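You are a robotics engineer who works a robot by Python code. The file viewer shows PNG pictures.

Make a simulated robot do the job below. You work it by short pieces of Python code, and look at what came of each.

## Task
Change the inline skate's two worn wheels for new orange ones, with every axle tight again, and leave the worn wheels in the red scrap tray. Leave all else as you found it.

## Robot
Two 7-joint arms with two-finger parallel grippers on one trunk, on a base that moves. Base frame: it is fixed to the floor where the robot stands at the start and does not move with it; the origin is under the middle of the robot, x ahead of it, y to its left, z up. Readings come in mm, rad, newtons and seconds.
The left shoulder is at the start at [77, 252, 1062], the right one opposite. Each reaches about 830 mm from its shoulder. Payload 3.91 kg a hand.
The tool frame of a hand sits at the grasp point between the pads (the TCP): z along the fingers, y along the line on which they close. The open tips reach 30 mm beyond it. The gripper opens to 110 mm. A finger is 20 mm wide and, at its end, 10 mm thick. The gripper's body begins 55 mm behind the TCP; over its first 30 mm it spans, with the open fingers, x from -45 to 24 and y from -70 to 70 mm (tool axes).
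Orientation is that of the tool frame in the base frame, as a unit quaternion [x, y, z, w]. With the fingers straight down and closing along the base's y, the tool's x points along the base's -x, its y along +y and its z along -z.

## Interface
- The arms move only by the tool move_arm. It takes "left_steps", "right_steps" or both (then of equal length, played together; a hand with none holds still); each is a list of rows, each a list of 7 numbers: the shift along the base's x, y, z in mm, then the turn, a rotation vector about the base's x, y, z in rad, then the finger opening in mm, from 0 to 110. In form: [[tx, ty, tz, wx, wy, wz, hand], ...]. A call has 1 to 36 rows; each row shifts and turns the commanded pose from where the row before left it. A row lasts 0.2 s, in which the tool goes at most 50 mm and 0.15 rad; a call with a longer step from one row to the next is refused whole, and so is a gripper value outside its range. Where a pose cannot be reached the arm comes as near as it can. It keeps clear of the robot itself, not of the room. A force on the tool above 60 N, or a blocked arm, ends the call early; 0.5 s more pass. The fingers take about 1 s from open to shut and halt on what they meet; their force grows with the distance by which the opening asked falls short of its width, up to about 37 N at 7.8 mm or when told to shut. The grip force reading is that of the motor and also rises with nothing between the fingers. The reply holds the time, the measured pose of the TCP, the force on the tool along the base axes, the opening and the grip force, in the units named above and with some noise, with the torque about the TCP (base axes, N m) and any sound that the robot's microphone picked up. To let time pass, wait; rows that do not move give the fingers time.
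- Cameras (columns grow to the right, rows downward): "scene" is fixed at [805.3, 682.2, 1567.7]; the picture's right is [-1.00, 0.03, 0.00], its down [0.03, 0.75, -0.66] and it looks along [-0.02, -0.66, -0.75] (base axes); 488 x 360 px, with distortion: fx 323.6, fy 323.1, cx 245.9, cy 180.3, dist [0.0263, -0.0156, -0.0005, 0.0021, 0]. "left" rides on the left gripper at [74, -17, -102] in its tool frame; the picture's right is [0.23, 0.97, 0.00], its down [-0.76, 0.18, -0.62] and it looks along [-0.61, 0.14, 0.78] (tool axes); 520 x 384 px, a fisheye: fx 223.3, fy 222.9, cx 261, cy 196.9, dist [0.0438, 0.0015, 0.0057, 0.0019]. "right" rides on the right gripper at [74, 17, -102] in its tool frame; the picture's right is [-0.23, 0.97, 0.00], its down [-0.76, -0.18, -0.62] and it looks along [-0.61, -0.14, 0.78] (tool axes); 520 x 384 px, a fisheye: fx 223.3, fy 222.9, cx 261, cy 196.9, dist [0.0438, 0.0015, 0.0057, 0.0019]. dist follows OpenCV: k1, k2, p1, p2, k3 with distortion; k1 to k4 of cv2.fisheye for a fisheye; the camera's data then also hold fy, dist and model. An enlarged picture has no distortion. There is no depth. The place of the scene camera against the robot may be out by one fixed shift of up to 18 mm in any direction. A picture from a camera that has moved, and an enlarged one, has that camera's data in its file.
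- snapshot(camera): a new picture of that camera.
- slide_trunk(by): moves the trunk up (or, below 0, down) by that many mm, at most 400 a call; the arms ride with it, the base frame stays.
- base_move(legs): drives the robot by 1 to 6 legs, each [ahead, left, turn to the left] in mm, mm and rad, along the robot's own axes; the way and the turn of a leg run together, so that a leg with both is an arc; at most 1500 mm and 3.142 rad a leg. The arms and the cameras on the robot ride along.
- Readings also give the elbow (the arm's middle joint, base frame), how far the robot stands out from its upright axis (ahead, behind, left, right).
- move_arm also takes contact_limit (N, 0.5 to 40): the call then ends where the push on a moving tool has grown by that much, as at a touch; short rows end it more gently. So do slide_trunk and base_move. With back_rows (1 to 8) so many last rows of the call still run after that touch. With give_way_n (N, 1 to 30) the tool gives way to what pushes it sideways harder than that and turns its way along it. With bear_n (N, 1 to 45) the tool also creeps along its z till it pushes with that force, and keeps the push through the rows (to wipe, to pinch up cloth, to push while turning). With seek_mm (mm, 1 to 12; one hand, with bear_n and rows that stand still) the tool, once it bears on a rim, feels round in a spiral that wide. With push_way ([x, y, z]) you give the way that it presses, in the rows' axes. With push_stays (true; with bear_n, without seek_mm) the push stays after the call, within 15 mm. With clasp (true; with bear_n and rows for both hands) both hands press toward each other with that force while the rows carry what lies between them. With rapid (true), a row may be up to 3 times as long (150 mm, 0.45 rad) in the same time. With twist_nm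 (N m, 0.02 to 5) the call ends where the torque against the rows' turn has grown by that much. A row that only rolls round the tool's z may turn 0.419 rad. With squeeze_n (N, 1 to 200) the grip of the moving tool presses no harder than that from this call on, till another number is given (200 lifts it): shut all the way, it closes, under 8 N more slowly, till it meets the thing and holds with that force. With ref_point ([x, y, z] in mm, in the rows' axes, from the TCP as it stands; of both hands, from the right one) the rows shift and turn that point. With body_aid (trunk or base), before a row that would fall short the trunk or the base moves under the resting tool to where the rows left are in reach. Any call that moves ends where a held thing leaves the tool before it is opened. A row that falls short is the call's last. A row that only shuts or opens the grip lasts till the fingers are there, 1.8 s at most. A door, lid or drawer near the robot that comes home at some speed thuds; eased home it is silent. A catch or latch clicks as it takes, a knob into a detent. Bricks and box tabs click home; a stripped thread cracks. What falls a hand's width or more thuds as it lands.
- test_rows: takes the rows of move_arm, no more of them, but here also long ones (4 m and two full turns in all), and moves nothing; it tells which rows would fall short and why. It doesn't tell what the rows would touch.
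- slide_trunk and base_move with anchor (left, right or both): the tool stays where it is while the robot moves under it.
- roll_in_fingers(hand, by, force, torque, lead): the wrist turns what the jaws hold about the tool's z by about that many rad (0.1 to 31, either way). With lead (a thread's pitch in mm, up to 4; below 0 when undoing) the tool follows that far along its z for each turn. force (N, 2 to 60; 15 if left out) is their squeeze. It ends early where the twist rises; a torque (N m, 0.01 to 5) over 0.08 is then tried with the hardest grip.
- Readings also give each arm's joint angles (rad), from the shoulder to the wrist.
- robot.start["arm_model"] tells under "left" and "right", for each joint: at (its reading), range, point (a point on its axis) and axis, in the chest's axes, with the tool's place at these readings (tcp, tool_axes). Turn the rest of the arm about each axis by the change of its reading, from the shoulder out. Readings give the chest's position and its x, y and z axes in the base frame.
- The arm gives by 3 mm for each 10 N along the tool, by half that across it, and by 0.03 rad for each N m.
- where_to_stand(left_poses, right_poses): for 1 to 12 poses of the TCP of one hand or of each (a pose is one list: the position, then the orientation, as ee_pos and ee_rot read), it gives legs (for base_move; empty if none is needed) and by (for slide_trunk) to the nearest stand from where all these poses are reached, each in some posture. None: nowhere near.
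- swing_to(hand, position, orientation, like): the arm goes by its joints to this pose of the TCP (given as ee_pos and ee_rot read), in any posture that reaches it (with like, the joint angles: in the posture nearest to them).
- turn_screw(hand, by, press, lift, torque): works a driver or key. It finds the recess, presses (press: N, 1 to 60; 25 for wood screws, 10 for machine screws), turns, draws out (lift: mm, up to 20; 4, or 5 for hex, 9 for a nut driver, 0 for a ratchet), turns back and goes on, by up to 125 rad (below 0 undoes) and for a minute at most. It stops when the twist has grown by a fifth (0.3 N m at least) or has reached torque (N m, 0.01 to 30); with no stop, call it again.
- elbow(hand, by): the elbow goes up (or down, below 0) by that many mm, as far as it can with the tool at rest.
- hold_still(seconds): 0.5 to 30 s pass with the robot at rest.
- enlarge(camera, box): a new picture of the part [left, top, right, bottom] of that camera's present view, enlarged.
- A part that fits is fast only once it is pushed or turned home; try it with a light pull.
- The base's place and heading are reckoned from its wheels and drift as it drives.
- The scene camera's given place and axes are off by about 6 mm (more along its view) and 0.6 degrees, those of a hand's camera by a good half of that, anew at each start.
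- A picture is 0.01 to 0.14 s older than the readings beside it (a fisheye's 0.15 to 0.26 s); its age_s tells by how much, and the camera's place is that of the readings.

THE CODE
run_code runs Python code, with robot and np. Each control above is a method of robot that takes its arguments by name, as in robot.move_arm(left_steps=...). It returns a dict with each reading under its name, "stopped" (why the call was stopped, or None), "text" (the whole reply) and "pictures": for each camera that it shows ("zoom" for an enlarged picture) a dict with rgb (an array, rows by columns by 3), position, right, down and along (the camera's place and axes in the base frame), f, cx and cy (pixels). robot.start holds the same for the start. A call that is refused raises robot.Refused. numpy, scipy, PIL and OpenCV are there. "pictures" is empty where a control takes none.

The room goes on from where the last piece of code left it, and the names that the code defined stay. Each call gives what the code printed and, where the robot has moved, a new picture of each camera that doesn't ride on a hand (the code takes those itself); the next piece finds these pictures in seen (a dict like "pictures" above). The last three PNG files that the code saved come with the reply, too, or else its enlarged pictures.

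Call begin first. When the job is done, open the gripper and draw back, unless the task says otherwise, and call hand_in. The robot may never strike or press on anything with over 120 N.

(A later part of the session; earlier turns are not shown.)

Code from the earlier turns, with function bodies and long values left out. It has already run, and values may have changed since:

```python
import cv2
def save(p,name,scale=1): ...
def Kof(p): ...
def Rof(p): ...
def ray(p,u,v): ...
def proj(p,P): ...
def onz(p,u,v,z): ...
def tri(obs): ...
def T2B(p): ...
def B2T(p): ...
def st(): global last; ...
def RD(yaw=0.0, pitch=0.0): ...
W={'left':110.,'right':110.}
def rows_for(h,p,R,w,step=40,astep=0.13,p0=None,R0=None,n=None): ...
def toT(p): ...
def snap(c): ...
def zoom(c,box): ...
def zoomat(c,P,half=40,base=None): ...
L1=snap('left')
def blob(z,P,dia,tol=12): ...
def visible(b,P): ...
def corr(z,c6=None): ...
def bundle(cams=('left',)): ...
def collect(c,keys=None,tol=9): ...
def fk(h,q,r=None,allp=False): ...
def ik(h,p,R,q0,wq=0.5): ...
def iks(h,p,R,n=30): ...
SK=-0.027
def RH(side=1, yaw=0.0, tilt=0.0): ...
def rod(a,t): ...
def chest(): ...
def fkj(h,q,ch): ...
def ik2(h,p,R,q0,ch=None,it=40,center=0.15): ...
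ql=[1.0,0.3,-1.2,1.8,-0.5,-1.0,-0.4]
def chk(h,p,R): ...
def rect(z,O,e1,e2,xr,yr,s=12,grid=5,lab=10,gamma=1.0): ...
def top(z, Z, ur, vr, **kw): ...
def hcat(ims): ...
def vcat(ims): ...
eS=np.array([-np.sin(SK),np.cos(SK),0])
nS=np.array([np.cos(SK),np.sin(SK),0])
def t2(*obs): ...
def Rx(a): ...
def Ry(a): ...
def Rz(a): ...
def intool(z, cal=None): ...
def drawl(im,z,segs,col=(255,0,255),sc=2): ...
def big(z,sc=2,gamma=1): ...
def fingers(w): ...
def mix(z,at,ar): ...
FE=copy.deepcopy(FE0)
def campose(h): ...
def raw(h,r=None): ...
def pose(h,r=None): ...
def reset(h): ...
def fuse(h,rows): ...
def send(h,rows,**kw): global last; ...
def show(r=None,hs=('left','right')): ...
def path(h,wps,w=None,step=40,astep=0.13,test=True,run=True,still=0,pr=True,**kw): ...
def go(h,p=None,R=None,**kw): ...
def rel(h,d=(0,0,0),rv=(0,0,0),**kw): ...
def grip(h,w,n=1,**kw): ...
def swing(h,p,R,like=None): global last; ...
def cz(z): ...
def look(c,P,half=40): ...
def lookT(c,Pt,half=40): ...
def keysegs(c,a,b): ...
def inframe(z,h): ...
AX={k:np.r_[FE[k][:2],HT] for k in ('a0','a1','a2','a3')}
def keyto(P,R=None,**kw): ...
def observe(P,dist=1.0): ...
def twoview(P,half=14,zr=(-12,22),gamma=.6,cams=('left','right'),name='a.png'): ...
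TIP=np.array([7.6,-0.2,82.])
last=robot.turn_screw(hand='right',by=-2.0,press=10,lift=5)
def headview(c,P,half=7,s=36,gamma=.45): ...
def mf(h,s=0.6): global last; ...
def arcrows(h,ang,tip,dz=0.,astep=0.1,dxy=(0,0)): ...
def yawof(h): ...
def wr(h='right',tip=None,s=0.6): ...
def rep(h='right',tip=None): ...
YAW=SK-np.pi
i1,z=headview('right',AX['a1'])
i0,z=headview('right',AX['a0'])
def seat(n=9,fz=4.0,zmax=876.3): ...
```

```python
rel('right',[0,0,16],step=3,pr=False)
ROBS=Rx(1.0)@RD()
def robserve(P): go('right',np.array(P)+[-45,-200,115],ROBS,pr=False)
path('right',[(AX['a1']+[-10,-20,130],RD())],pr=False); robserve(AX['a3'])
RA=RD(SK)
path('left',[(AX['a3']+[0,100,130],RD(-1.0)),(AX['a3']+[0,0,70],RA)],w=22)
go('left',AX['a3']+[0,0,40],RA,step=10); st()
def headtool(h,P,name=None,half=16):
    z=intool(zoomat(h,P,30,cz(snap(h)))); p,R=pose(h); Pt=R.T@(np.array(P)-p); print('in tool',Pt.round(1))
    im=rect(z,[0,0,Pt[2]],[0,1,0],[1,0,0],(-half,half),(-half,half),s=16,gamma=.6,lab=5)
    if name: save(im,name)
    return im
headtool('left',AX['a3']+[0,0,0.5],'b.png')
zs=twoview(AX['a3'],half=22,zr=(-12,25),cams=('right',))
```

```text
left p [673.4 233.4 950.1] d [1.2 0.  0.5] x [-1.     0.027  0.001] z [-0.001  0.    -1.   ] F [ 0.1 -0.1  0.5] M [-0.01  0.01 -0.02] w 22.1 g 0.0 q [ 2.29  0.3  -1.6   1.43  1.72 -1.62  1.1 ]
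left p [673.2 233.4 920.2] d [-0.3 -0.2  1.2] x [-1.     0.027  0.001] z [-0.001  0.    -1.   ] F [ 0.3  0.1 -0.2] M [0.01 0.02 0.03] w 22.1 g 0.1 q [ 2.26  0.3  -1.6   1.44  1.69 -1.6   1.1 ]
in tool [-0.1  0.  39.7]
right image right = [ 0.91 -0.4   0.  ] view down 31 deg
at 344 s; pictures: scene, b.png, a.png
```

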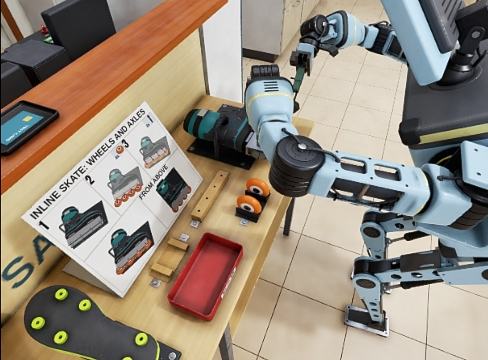

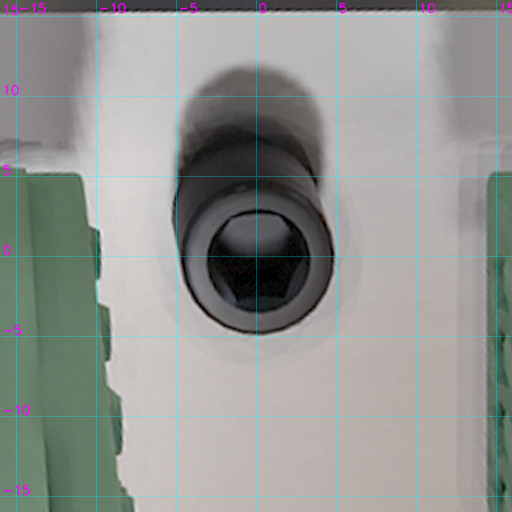

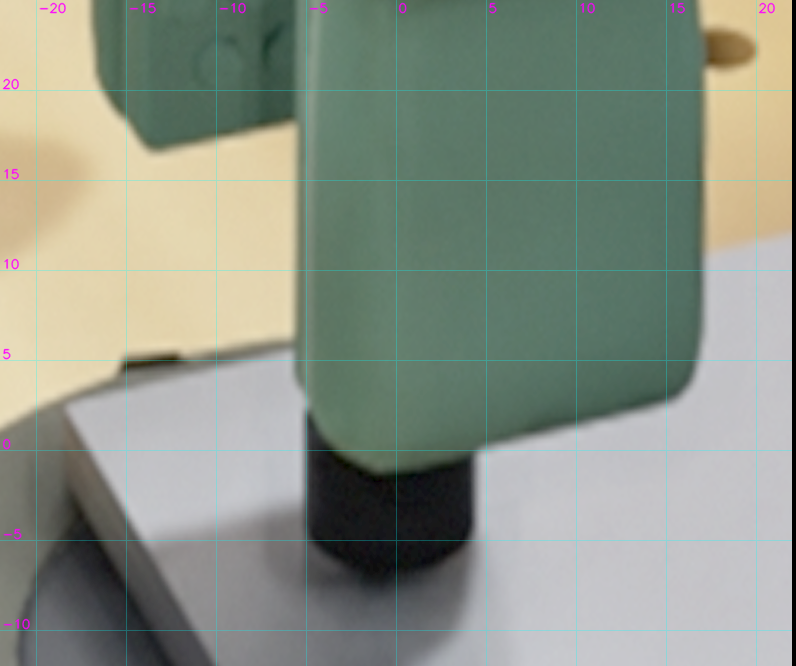

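```python
def probe(h,d,n,thr=2.0,pr=True):
    d=np.array(d,float); u=d/np.linalg.norm(d)
    for i in range(n):
        rel(h,d,pr=False); F=mf(h)
        if pr: print(pose(h)[0].round(1),F.round(1))
        if -F@u>thr: return True,F
    return False,F
go('left',AX['a3']+[0,0,28],RA,step=4,pr=False)
hit,F=probe('left',[0,0,-1],8)
ZP=pose('left')[0][2]+F[2]*0.3; print('TCP z at plate touch',ZP)
go('left',np.r_[AX['a3'][:2],ZP+1.2],RA); st()
headtool('left',AX['a3']+[0,0,0.5],'b.png')
```

```text
[673.5 233.2 907.3] [ 0.  -0.3  0. ]
[673.5 233.5 906.4] [-0.3  0.1 -0.4]
[673.7 233.4 905.5] [0.1 0.2 0.2]
[673.6 233.4 904.5] [-0.2  0.1 -0. ]
[673.5 233.4 903.5] [ 0.8 -0.7  2.4]
TCP z at plate touch 904.1912708225317
left p [673.2 233.5 905.2] d [-0.2  0.9 -0.8] x [-1.     0.027  0.   ] z [-0.     0.001 -1.   ] F [ 0.7 -0.6  0. ] M [ 0.02 -0.02 -0.02] w 22.1 g 0.1 q [ 2.23  0.31 -1.61  1.46  1.67 -1.57  1.11]
in tool [-0.  -0.2 24.7]
at 351 s; pictures: scene, b.png
```

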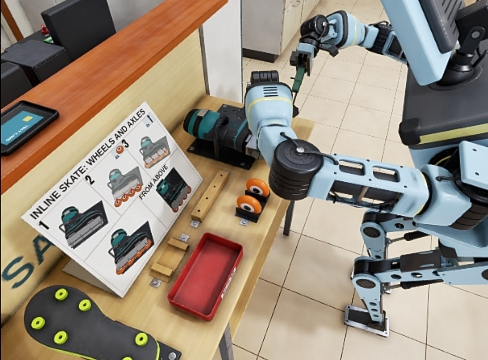

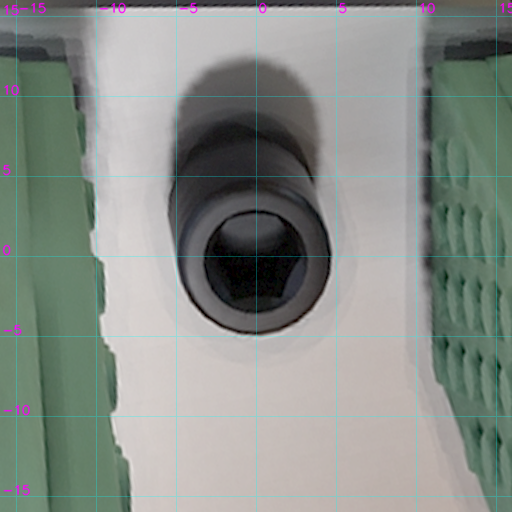

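```python
last=robot.roll_in_fingers(hand='left',by=-12.5,force=15,lead=-1.0); reset('left'); W['left']=last['left_width']; show(hs=('left',)); print(last['text'].split('chest axes')[1])
zs=twoview(AX['a3'],half=22,zr=(-12,25),cams=('right','left'))
```

```text
left p [674.8 233.4 907. ] d [0. 0. 0.] x [-0.997  0.074 -0.005] z [ 0.006  0.003 -1.   ] F [0.2 0.3 0.4] M [ 0.01  0.   -0.01] w 16.9 g 0.0 q [ 1.87  0.22 -1.07  1.46  1.23 -1.96  1.02]
  t 403.3 stopped None ['fingers rolled: -12.497', 'strokes: 6']
: [[0.776, -0.3361, -0.5337], [0.3975, 0.9176, 0.0], [0.4897, -0.2121, 0.8457]]
fingers rolled: -12.497
strokes: 6
right image right = [ 0.91 -0.4   0.  ] view down 31 deg
left image right = [ 0.18 -0.98  0.  ] view down 61 deg
at 403 s; pictures: scene, a.png
```

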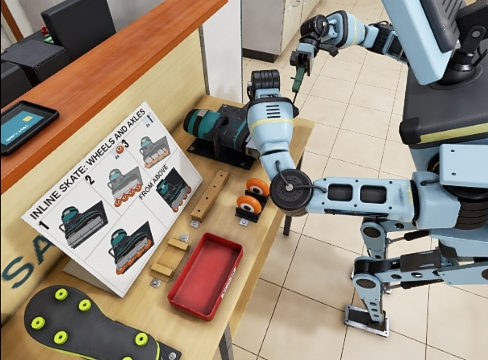

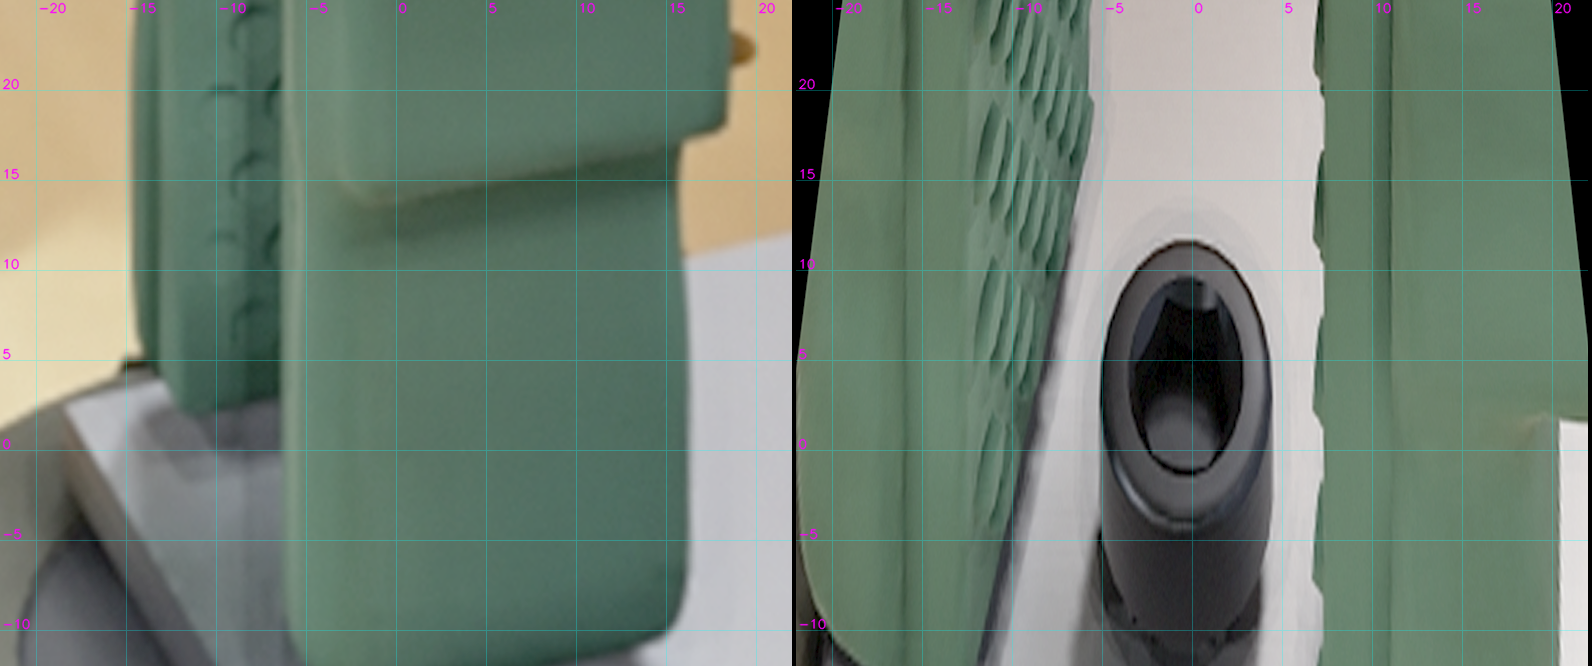

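```python
def elbow(h,by):
    global last
    last=robot.elbow(hand=h,by=by); show(hs=(h,)); print('elbow',B2T(last[h+'_elbow']).round(0))
print(B2T(last['left_elbow']))
elbow('left',80)
def roll(by,**kw):
    global last
    last=robot.roll_in_fingers(hand='left',by=by,**kw); reset('left'); W['left']=last['left_width'] if last['left_finger_force']<3 else 0.; show(hs=('left',)); print('elbow',B2T(last['left_elbow']).round(0))
roll(-25,force=15,lead=-1.0)
zs=twoview(AX['a3'],half=22,zr=(-12,25),cams=('right','left'))
```

```text
[514.975 475.057 984.6  ]
left p [674.8 233.4 907. ] d [ 0.2  0.1 -0.3] x [-0.997  0.074 -0.005] z [ 0.006  0.003 -1.   ] F [-0.5 -0.2 -1. ] M [ 0.01  0.04 -0.01] w 16.9 g 0.0 q [ 2.15  0.31 -1.5   1.46  1.57 -1.65  1.07]
elbow [ 518.  497. 1073.]
left p [673.6 234.8 913. ] d [0. 0. 0.] x [-0.062 -0.998  0.   ] z [-0.007  0.    -1.   ] F [-0.2 -0.6  0.1] M [0.03 0.   0.03] w 8.8 g 18.5 q [ 1.88  0.22 -1.07  1.44  1.26 -1.96  2.6 ]
  t 444.2 stopped it has come off its thread and is still held ['fingers rolled: -10.996', 'strokes: 5', 'stopped: it has come off its thread and is still held']
elbow [517. 473. 997.]
right image right = [ 0.91 -0.4   0.  ] view down 31 deg
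left image right = [0.98 0.21 0.  ] view down 62 deg
at 444 s; pictures: scene, a.png
```

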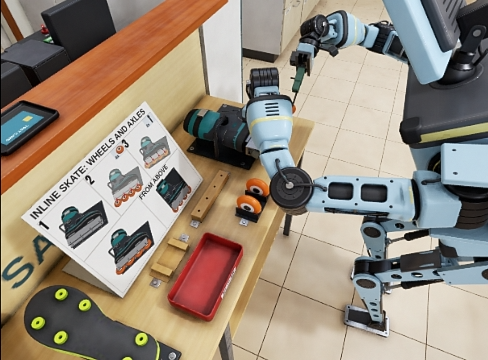

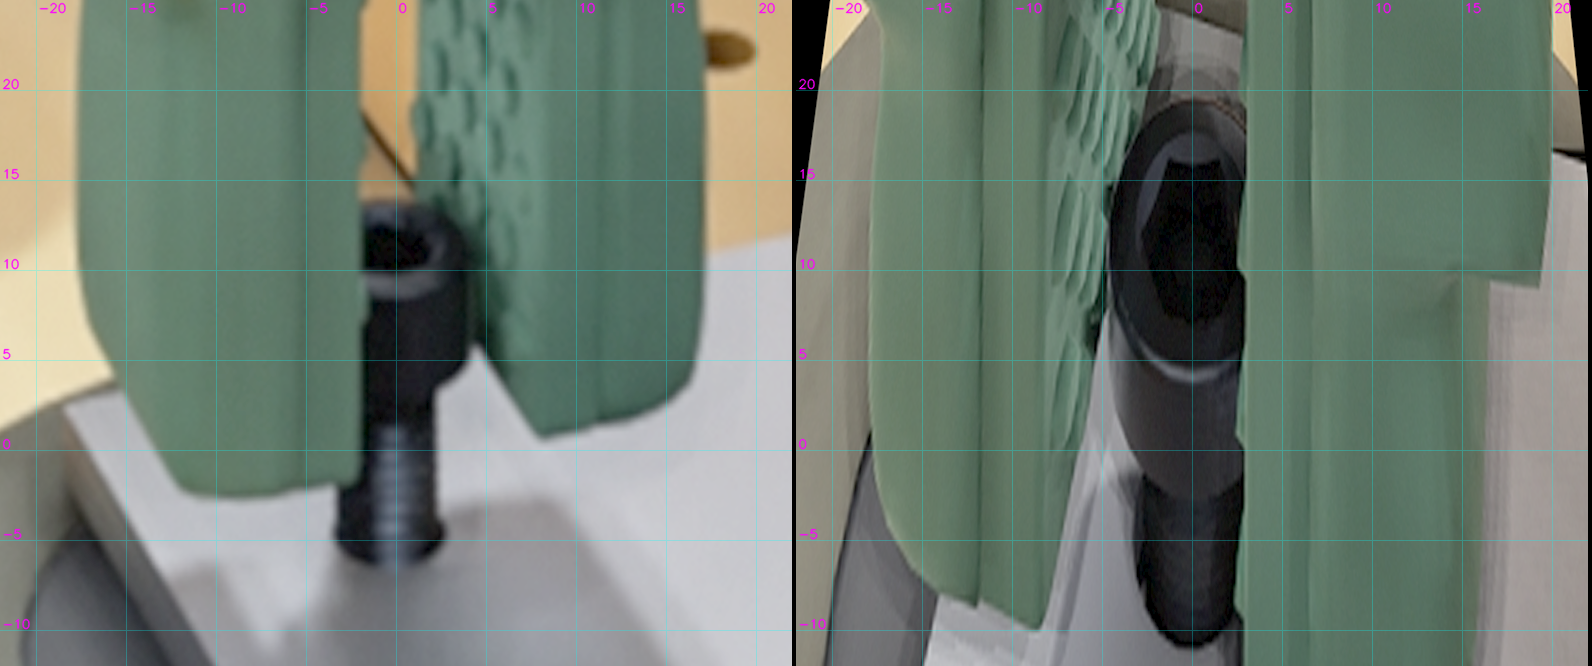

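```python
grip('left',0,n=1)
for i in range(3):
    ok=rel('left',[0,0,5],step=2.5,pr=False); F=mf('left'); print(pose('left')[0].round(1),F.round(1))
    if np.linalg.norm(F)>6: break
else:
    rel('left',[0,0,22],step=3,contact_limit=5)
elbow('left',80); st()
zs=twoview(AX['a3'],half=22,zr=(-12,52),cams=('right','left'))
```

```text
left p [673.6 234.8 913. ] d [-0.1 -0.1  0. ] x [-0.062 -0.998  0.   ] z [-0.007  0.    -1.   ] F [ 0.4 -0.   0.2] M [-0.01 -0.01  0.01] w 8.8 g 18.4 q [ 1.88  0.22 -1.07  1.44  1.25 -1.96  2.6 ]
[674.  233.2 918.4] [-0.1  0.5 -0.1]
[674.3 233.4 923.2] [-0.1 -0.2 -0.6]
[674.4 233.3 928. ] [-0.3 -0.1 -0.4]
left p [674.4 233.  950.2] d [ 0.1 -1.3  1. ] x [-0.061 -0.998 -0.   ] z [-0.007  0.    -1.   ] F [ 0.5 -0.8 -0.1] M [0.02 0.01 0.01] w 8.8 g 18.3 q [ 2.13  0.28 -1.34  1.42  1.54 -1.8   2.64]
left p [674.4 233.  950.2] d [-0.4 -1.   0.5] x [-0.061 -0.998 -0.   ] z [-0.007  0.    -1.   ] F [ 0.   0.  -0.4] M [-0.02  0.01 -0.01] w 8.8 g 18.1 q [ 2.45  0.28 -1.81  1.42  1.9  -1.48  2.59]
elbow [ 504.  492. 1161.]
right image right = [ 0.91 -0.4   0.  ] view down 31 deg
left image right = [0.98 0.21 0.  ] view down 67 deg
at 452 s; pictures: scene, a.png
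```

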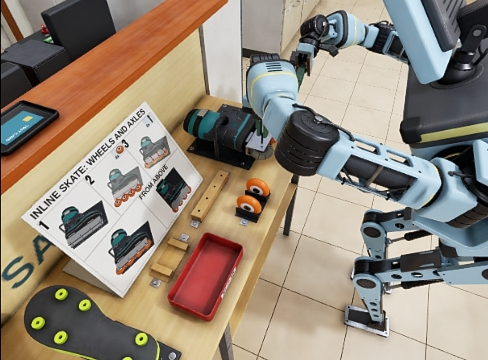

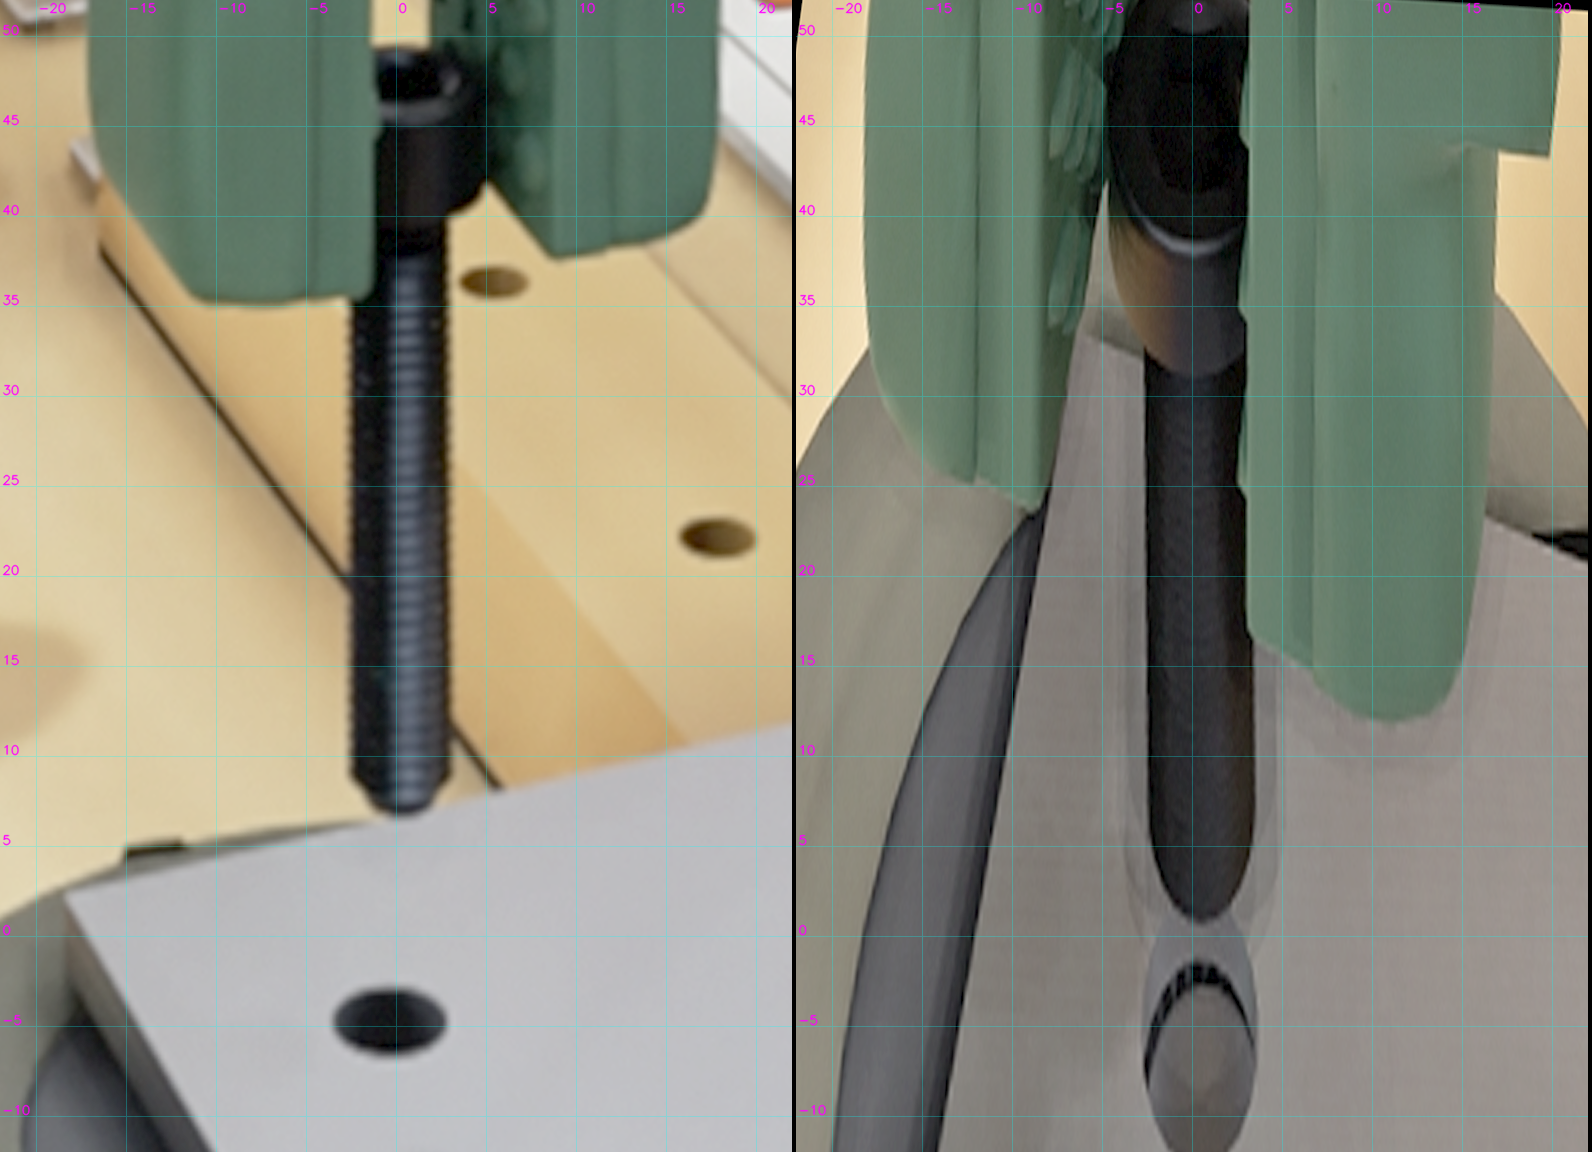

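```python
AT=np.array([0,0,63.5])
p,R=pose('left'); print('axle tip now',p+R@AT)
HB=np.r_[FE['h1'][:2],804.4]
path('left',[(p+[0,0,25],None),([720,350,980],RD(0.6)),(HB+[0,0,63.5+50],RA)],step=30)
go('left',HB+[0,0,63.5+12],RA,step=10); st()
def pinview(P,name='a.png',half=12):
    # own camera, rectified in tool frame on the plane of P, with the model's tip drawn
    h='left'; z=intool(zoomat(h,P,30,cz(snap(h)))); p,R=pose(h); Pt=R.T@(np.array(P)-p); print('target in tool',Pt.round(1))
    a=rect(z,[0,0,Pt[2]],[0,1,0],[1,0,0],(-half,half),(-half,half),s=20,gamma=.6,lab=5)
    b=rect(z,[0,0,AT[2]-1.3],[0,1,0],[1,0,0],(-half,half),(-half,half),s=20,gamma=.6,lab=5)
    cv2.circle(b,(half*20,half*20),56,(255,0,0),1,cv2.LINE_AA); cv2.circle(a,(half*20,half*20),64,(255,0,0),1,cv2.LINE_AA)
    save(hcat([a,b]),name); return z
z=pinview(HB)
```

```text
axle tip now [674.    233.037 886.722]
left p [772.6 386.5 918.1] d [-0.8  1.8  0.9] x [-1.     0.026  0.   ] z [-0. -0. -1.] F [ 0.8 -1.3  0. ] M [-0.01 -0.03 -0.01] w 8.8 g 18.1 q [ 2.28  0.44 -1.71  1.06  1.73 -1.57  0.59]
left p [772.7 386.3 879.9] d [0.  0.5 0.2] x [-1.     0.027  0.   ] z [-0.  0. -1.] F [ 0.   0.4 -0.3] M [-0.04  0.01  0.03] w 8.8 g 18.3 q [ 2.25  0.43 -1.77  1.07  1.74 -1.49  0.59]
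target in tool [-0.  -0.1 75.5]
at 457 s; pictures: scene, a.png
```

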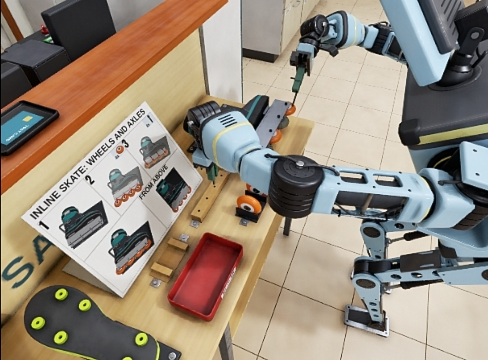

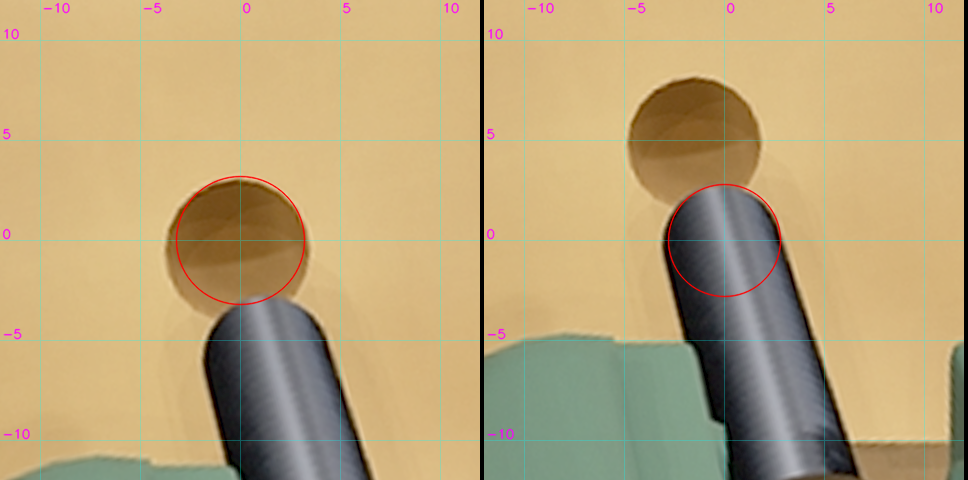

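```python
rel('left',[0.4,0,-9],step=3,pr=False)
hit,F=probe('left',[0,0,-2],16,thr=2.0)
print('tip z',(pose('left')[0]+pose('left')[1]@AT).round(1))
st(); z=lookT('left',[0,0,40],50); save(z,'a.png',2)
```

```text
[773.2 386.4 869.3] [ 0.  -0.  -0.2]
[773.1 386.4 867.4] [ 0.1 -0.1  0.1]
[773.1 386.5 865.7] [-0.4  0.3 -0. ]
[773.2 386.3 863.7] [ 0.1  0.  -0.2]
[773.  386.3 861.8] [-0.2 -0.3  0. ]
[773.  386.4 859.7] [-0.   0.4  0. ]
[773.2 386.4 857.6] [-0.   0.2  0.1]
[773.2 386.4 855.6] [-0.1 -0.2 -0.2]
[773.1 386.4 853.8] [ 0.2 -0.3  0. ]
[773.1 386.3 851.7] [-0.  -0.  -0.3]
[773.1 386.6 849.7] [-0.  -0.  -0.2]
[773.2 386.6 847.7] [ 0.1 -0.4 -0.2]
[773.  386.6 845.7] [ 0.1 -0.1  0.2]
[772.8 386.6 844. ] [0.2 0.2 3.1]
tip z [772.6 386.7 780.5]
at 474 s; pictures: scene, a.png
```

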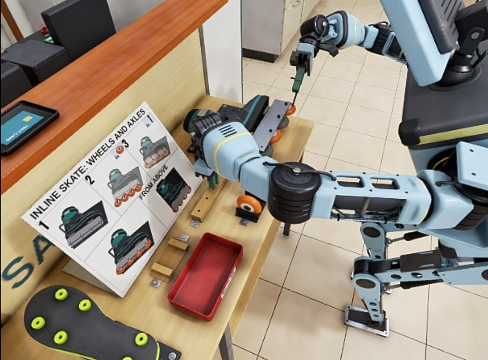

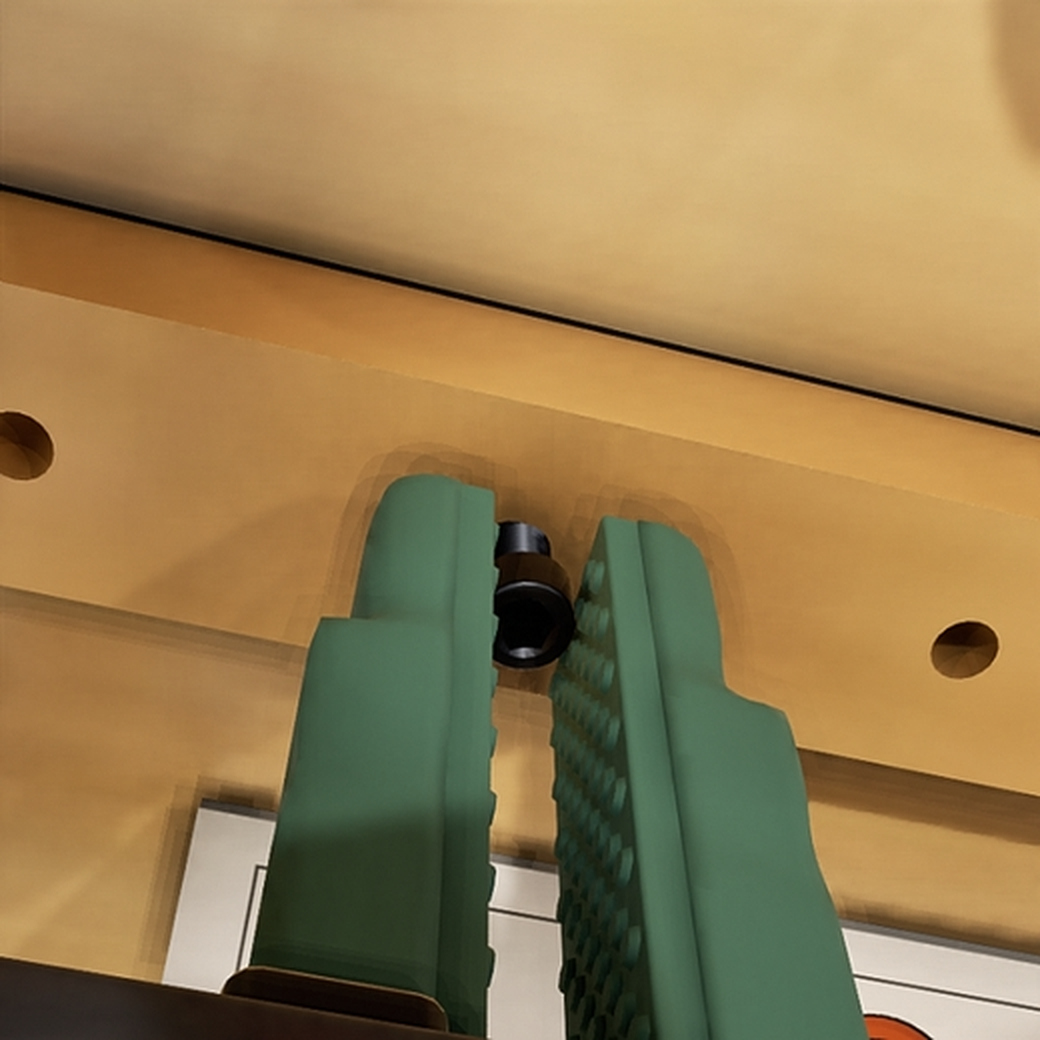

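```python
rel('left',[0,0,0.8],pr=False); AXP=pose('left'); grip('left',26,n=1,squeeze_n=200)
rel('left',[0,0,60],step=10,pr=False)
go('left',[715,390,940],RA,pr=False); st(); RKa=look('left',[645,390,830],62); save(top(RKa,825,(560,700),(320,450),s=6),'a.png')
b=cz(snap('left')); save(top(b,780,(540,840),(200,560),s=3,grid=10,lab=50),'b.png')
go('left',[735,250,950],RA,pr=False); st(); z=look('left',[673,233,874],45); save(top(z,874.2,(625,705),(185,280),s=10),'c.png')
```

```text
left p [772.7 386.6 844.9] d [ 0.9 -1.1 -0.6] x [-1.     0.026  0.003] z [-0.003  0.001 -1.   ] F [0.1 0.4 0.3] M [-0.03  0.02 -0.02] w 26.0 g 0.1 q [ 2.19  0.43 -1.77  1.07  1.7  -1.44  0.59]
at 480 s; pictures: scene, a.png, b.png, c.png
```

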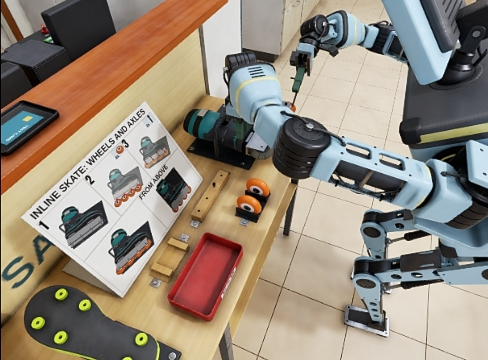

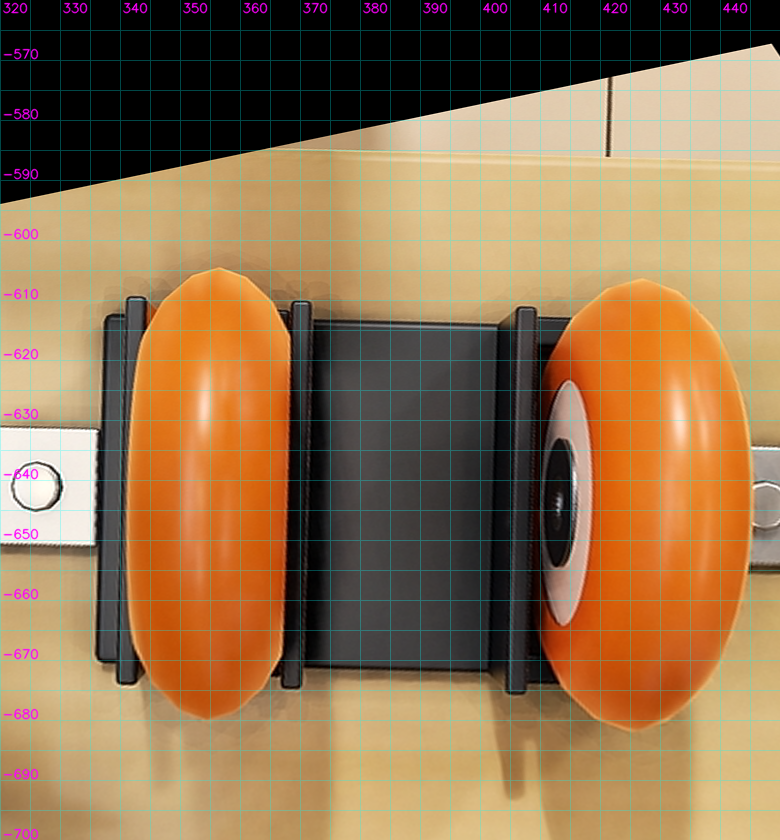

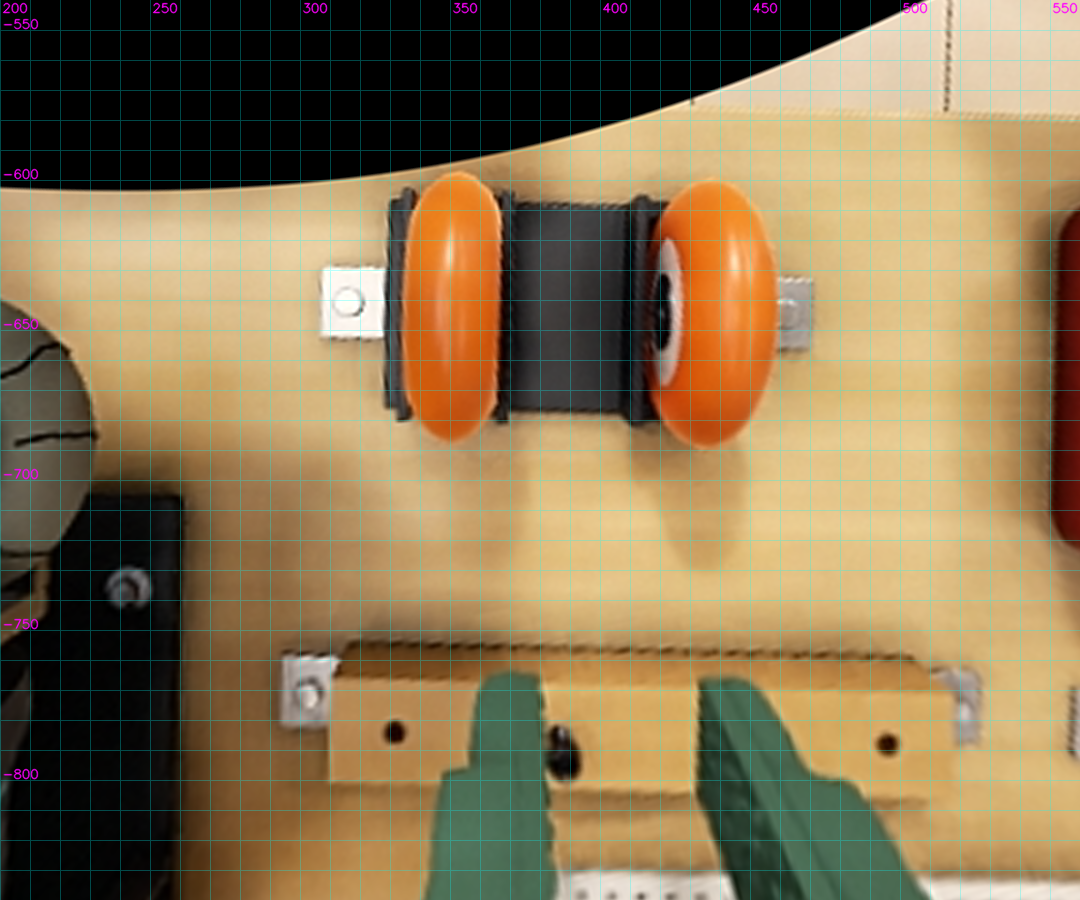

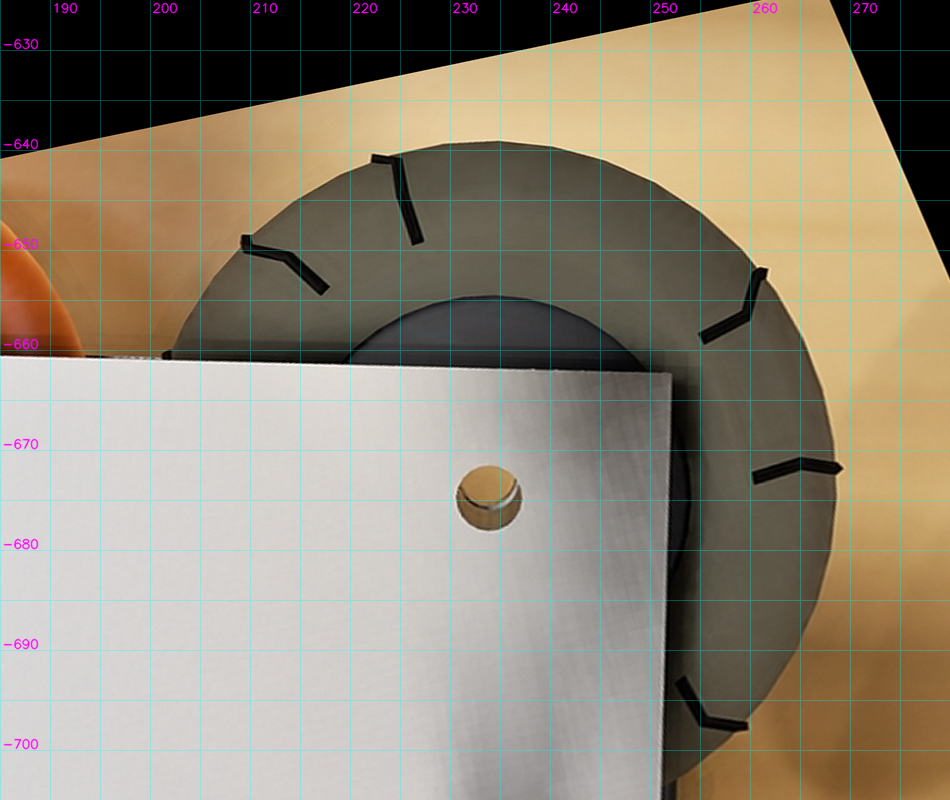

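```python
go('right',[600,-90,1050],ROBS,pr=False)
ZW=857.5
def wheelpose(k,back=0.,dz=0.): return np.r_[FE[k][:2],ZW+dz]-nS*(45+back)
RW=RH(1,0)
for back in (0,30,60):
    print(ik2('left',wheelpose('a3',back),RW,ql)); print(ik2('left',wheelpose('a1',back),RW,ql))
path('left',[([650,220,990],RD()),([600,180,990],RH(1,-.4)),([565,200,930],RH(1,-.4))],w=44)
elbow('left',-200)
```

```text
(array([ 0.93 ,  0.338, -1.05 ,  2.108, -0.898, -1.22 , -0.409]), np.float64(1.705045522211621e-11), np.float64(0.4052812244392303), array([322.53 , 511.116, 766.971]))
(array([ 1.058, -0.086, -1.232,  1.701, -1.022, -1.348, -0.357]), np.float64(3.075399830910661e-12), np.float64(0.31527737953775625), array([358.918, 368.603, 777.865]))
(array([ 0.858,  0.343, -1.065,  2.182, -0.956, -1.243, -0.438]), np.float64(2.17561729757298e-11), np.float64(0.33152386206929574), array([300.45 , 512.265, 758.609]))
(array([ 0.978, -0.089, -1.244,  1.769, -1.088, -1.364, -0.401]), np.float64(1.7690701936716414e-12), np.float64(0.31233862941765234), array([335.32 , 367.367, 765.633]))
(array([ 0.783,  0.346, -1.085,  2.248, -1.024, -1.26 , -0.465]), np.float64(2.8079602079123517e-11), np.float64(0.265137995889424), array([276.864, 512.849, 751.47 ]))
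(array([ 0.896, -0.094, -1.262,  1.829, -1.16 , -1.373, -0.44 ]), np.float64(8.563833666924206e-13), np.float64(0.307927107510564), array([309.723, 365.595, 755.038]))
left p [565.2 199.8 930.1] d [ 1.4 -1.5  0.4] x [ 0.414  0.91  -0.001] z [ 0.91  -0.414 -0.   ] F [-0.   0.8  0.3] M [-0.01 -0.01  0.  ] w 44.0 g 0.1 q [ 2.31  0.33 -2.24  2.44 -0.31 -1.71  0.52]
left p [565.2 199.8 930.1] d [ 1.6 -1.4  1.4] x [ 0.414  0.91  -0.001] z [ 0.91  -0.414 -0.   ] F [-0.7 -0.1 -0.4] M [ 0.03 -0.02  0.01] w 44.0 g 0.1 q [ 1.55  0.56 -1.54  2.44 -0.51 -1.39 -0.18]
elbow [439. 579. 890.]
at 489 s; pictures: scene
```

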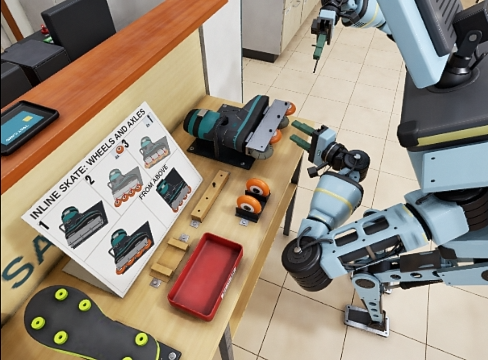

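```python
path('left',[([570,215,880],RH(1,-.25)),(wheelpose('a3',45),RW)],step=20); print(B2T(last['left_elbow']))
go('left',wheelpose('a3',26),RW,step=8); st()
def sideview(k,name='a.png',xr=(-45,45),zr=(835,885),off=13,s=11,half=55):
    z=look('left',np.r_[FE[k][:2],ZW]-nS*15,half); im=rect(z,np.r_[FE[k][:2],0]-off*nS,eS,[0,0,1],xr,zr,s=s,gamma=.6,lab=5); save(im,name); return z
z=sideview('a3'); save(z,'b.png',2)
```

```text
left p [583.3 235.8 857.5] d [ 0.5 -0.2 -0. ] x [ 0.027  1.    -0.001] z [ 1.    -0.027  0.   ] F [ 0.1 -0.4 -0.6] M [-0.01 -0.01  0.02] w 44.0 g 0.0 q [ 1.34  0.47 -1.57  2.22 -0.8  -1.67 -0.13]
[411.057 548.711 839.8  ]
left p [602.3 235.  857.6] d [ 0.4 -1.6  0.9] x [ 0.028  1.    -0.001] z [ 1.    -0.028 -0.   ] F [-0.2  0.6  0.4] M [-0.05 -0.02  0.  ] w 44.0 g 0.1 q [ 1.37  0.46 -1.56  2.17 -0.76 -1.62 -0.1 ]
at 492 s; pictures: scene, a.png, b.png
```

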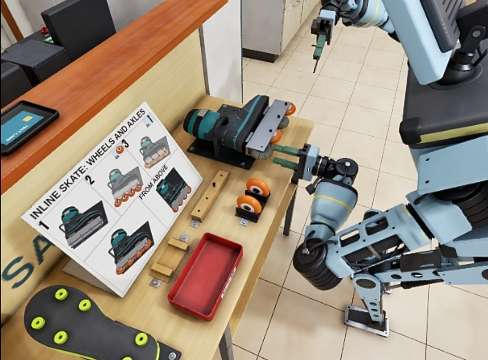

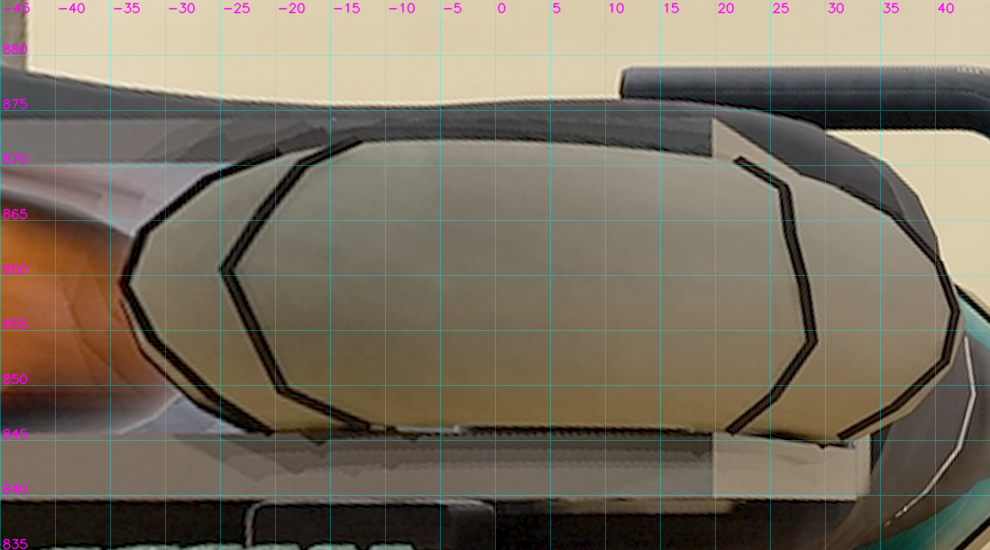

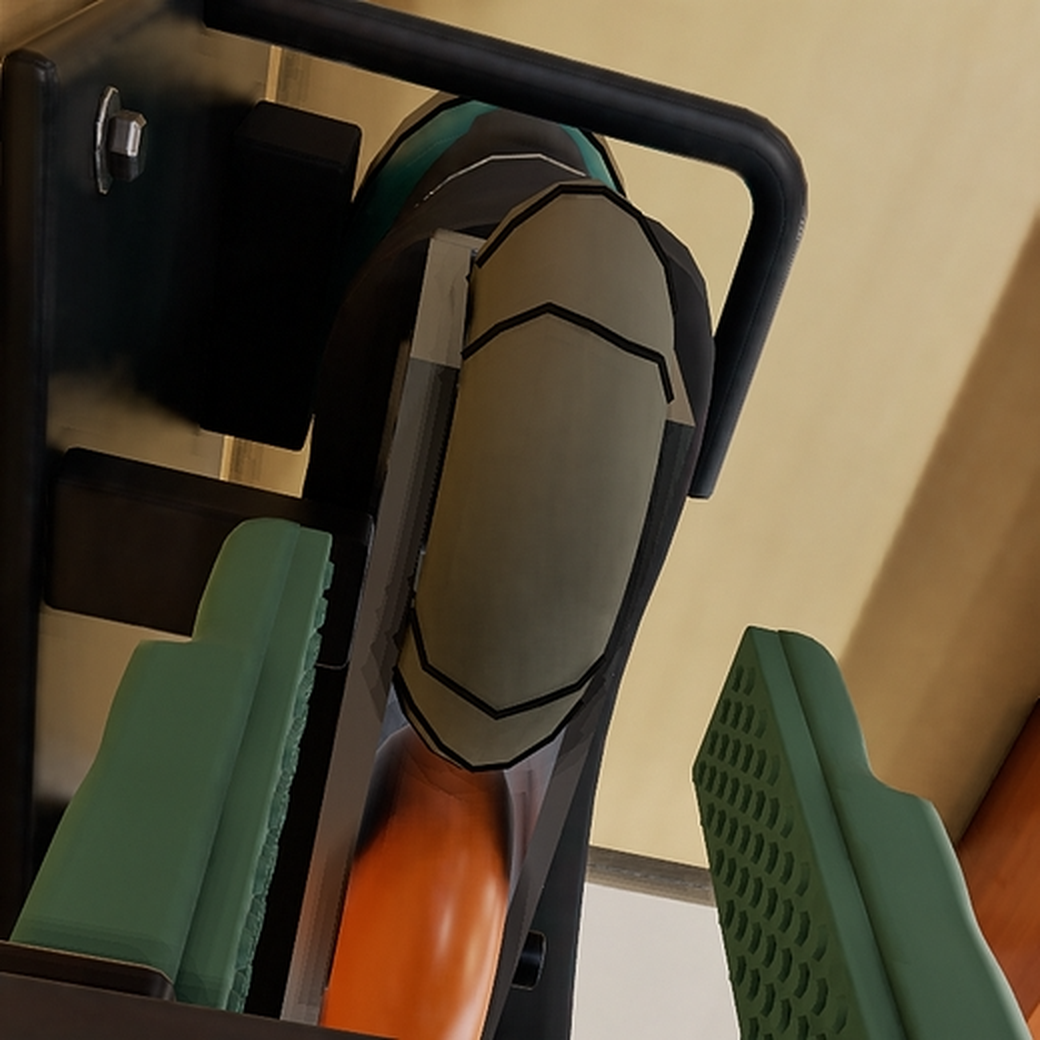

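```python
ZW=857.8
go('left',wheelpose('a3',25),RW,w=30,still=3,pr=False)
go('left',wheelpose('a3',3),RW,step=4,contact_limit=4)
hit,F=probe('left',nS*1.0,8,thr=2.0)
p=pose('left')[0]; pe=p+nS*(F@nS)*0.3; print('touch: back =',(wheelpose('a3')-pe)@nS)
PE3=pe
rel('left',-nS*(2.0-(F@nS)*0.3)); grip('left',0,n=2,squeeze_n=25); print(mf('left'))
z=lookT('left',[0,0,35],60); save(z,'a.png',2)
```

```text
left p [625.2 234.9 857.6] d [-0.1  1.2 -0.9] x [ 0.028  1.    -0.001] z [ 1.    -0.028 -0.   ] F [-0.1  0.5 -0.3] M [ 0.02 -0.01  0.01] w 29.9 g 0.1 q [ 1.38  0.47 -1.53  2.12 -0.73 -1.57 -0.08]
[626.  235.  857.5] [-0.2  0.3 -0.4]
[627.  234.9 857.4] [-0.4  0.1 -0.1]
[627.8 234.7 857.3] [ 0.2 -0.  -0.2]
[628.8 235.  857.3] [ 0.4 -0.2  0.1]
[629.7 234.8 857.5] [ 0.5  0.  -0.2]
[630.7 234.6 857.5] [ 0.1 -0.2 -0. ]
[631.7 234.5 857.5] [-2.2 -0.4 -0.5]
touch: back = -2.757046957829432
left p [629.1 234.4 857.4] d [ 0.9 -1.4 -0.4] x [ 0.03   1.    -0.004] z [ 1.    -0.03  -0.001] F [ 0.8 -0.1 -0.7] M [ 0.01  0.01 -0.01] w 29.9 g 0.0 q [ 1.39  0.46 -1.52  2.1  -0.72 -1.56 -0.08]
left p [629.1 234.4 857.4] d [ 0.9 -1.4 -0.4] x [ 0.03   1.    -0.004] z [ 1.    -0.03  -0.001] F [-0.5 -1.6  0.4] M [ 0.    0.   -0.03] w 24.0 g 21.3 q [ 1.39  0.46 -1.52  2.11 -0.71 -1.56 -0.09]
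[-0.108  0.072 -0.18 ]
at 504 s; pictures: scene, a.png
```

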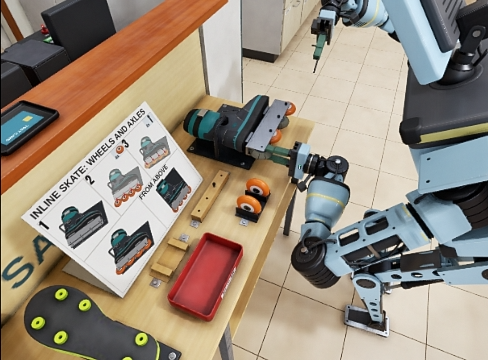

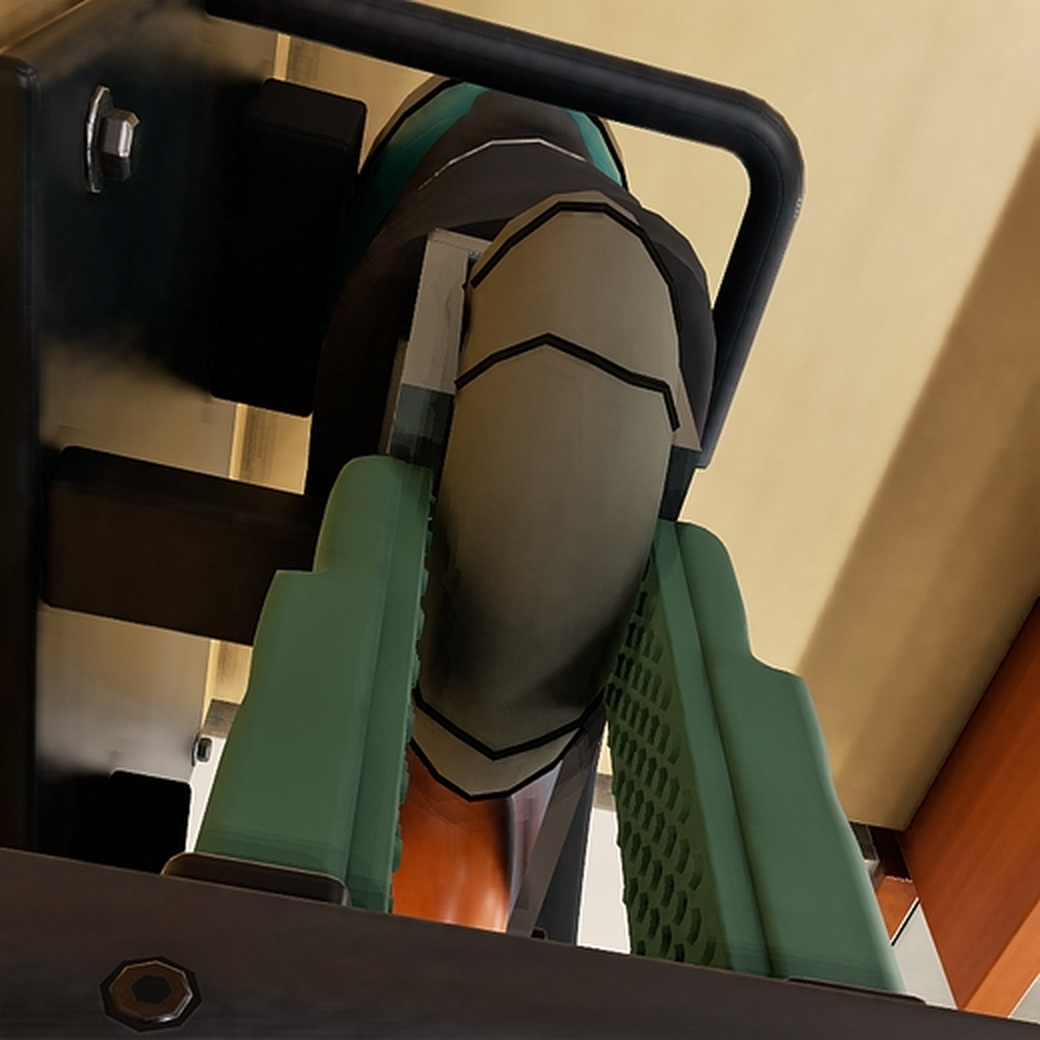

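```python
WG3=pose('left')
rel('left',-nS*8,step=2,contact_limit=5); print(mf('left'))
rel('left',-nS*52,step=5,contact_limit=5); print(mf('left'))
z=sideview('a3'); save(z,'b.png',2)
save(top(corr(L1),824,(580,860),(520,900),s=2.6,grid=10,lab=50),'c.png')
```

```text
left p [621.2 234.7 857.3] d [ 0.6  0.4 -0.7] x [ 0.03   1.    -0.003] z [ 1.    -0.03  -0.001] F [-0.2  0.5  2.5] M [ 0.07 -0.1   0.03] w 24.0 g 21.3 q [ 1.39  0.47 -1.54  2.12 -0.73 -1.58 -0.08]
[0.704 0.212 2.78 ]
left p [569.1 236.1 857.5] d [-1.  -0.1  1.2] x [ 0.03   1.    -0.003] z [ 1.    -0.03  -0.001] F [1.5 0.2 1.3] M [-0.01 -0.    0.  ] w 24.0 g 20.9 q [ 1.33  0.46 -1.6   2.25 -0.83 -1.7  -0.14]
[ 0.086 -0.071 -0.01 ]
at 509 s; pictures: scene, a.png, b.png, c.png
```

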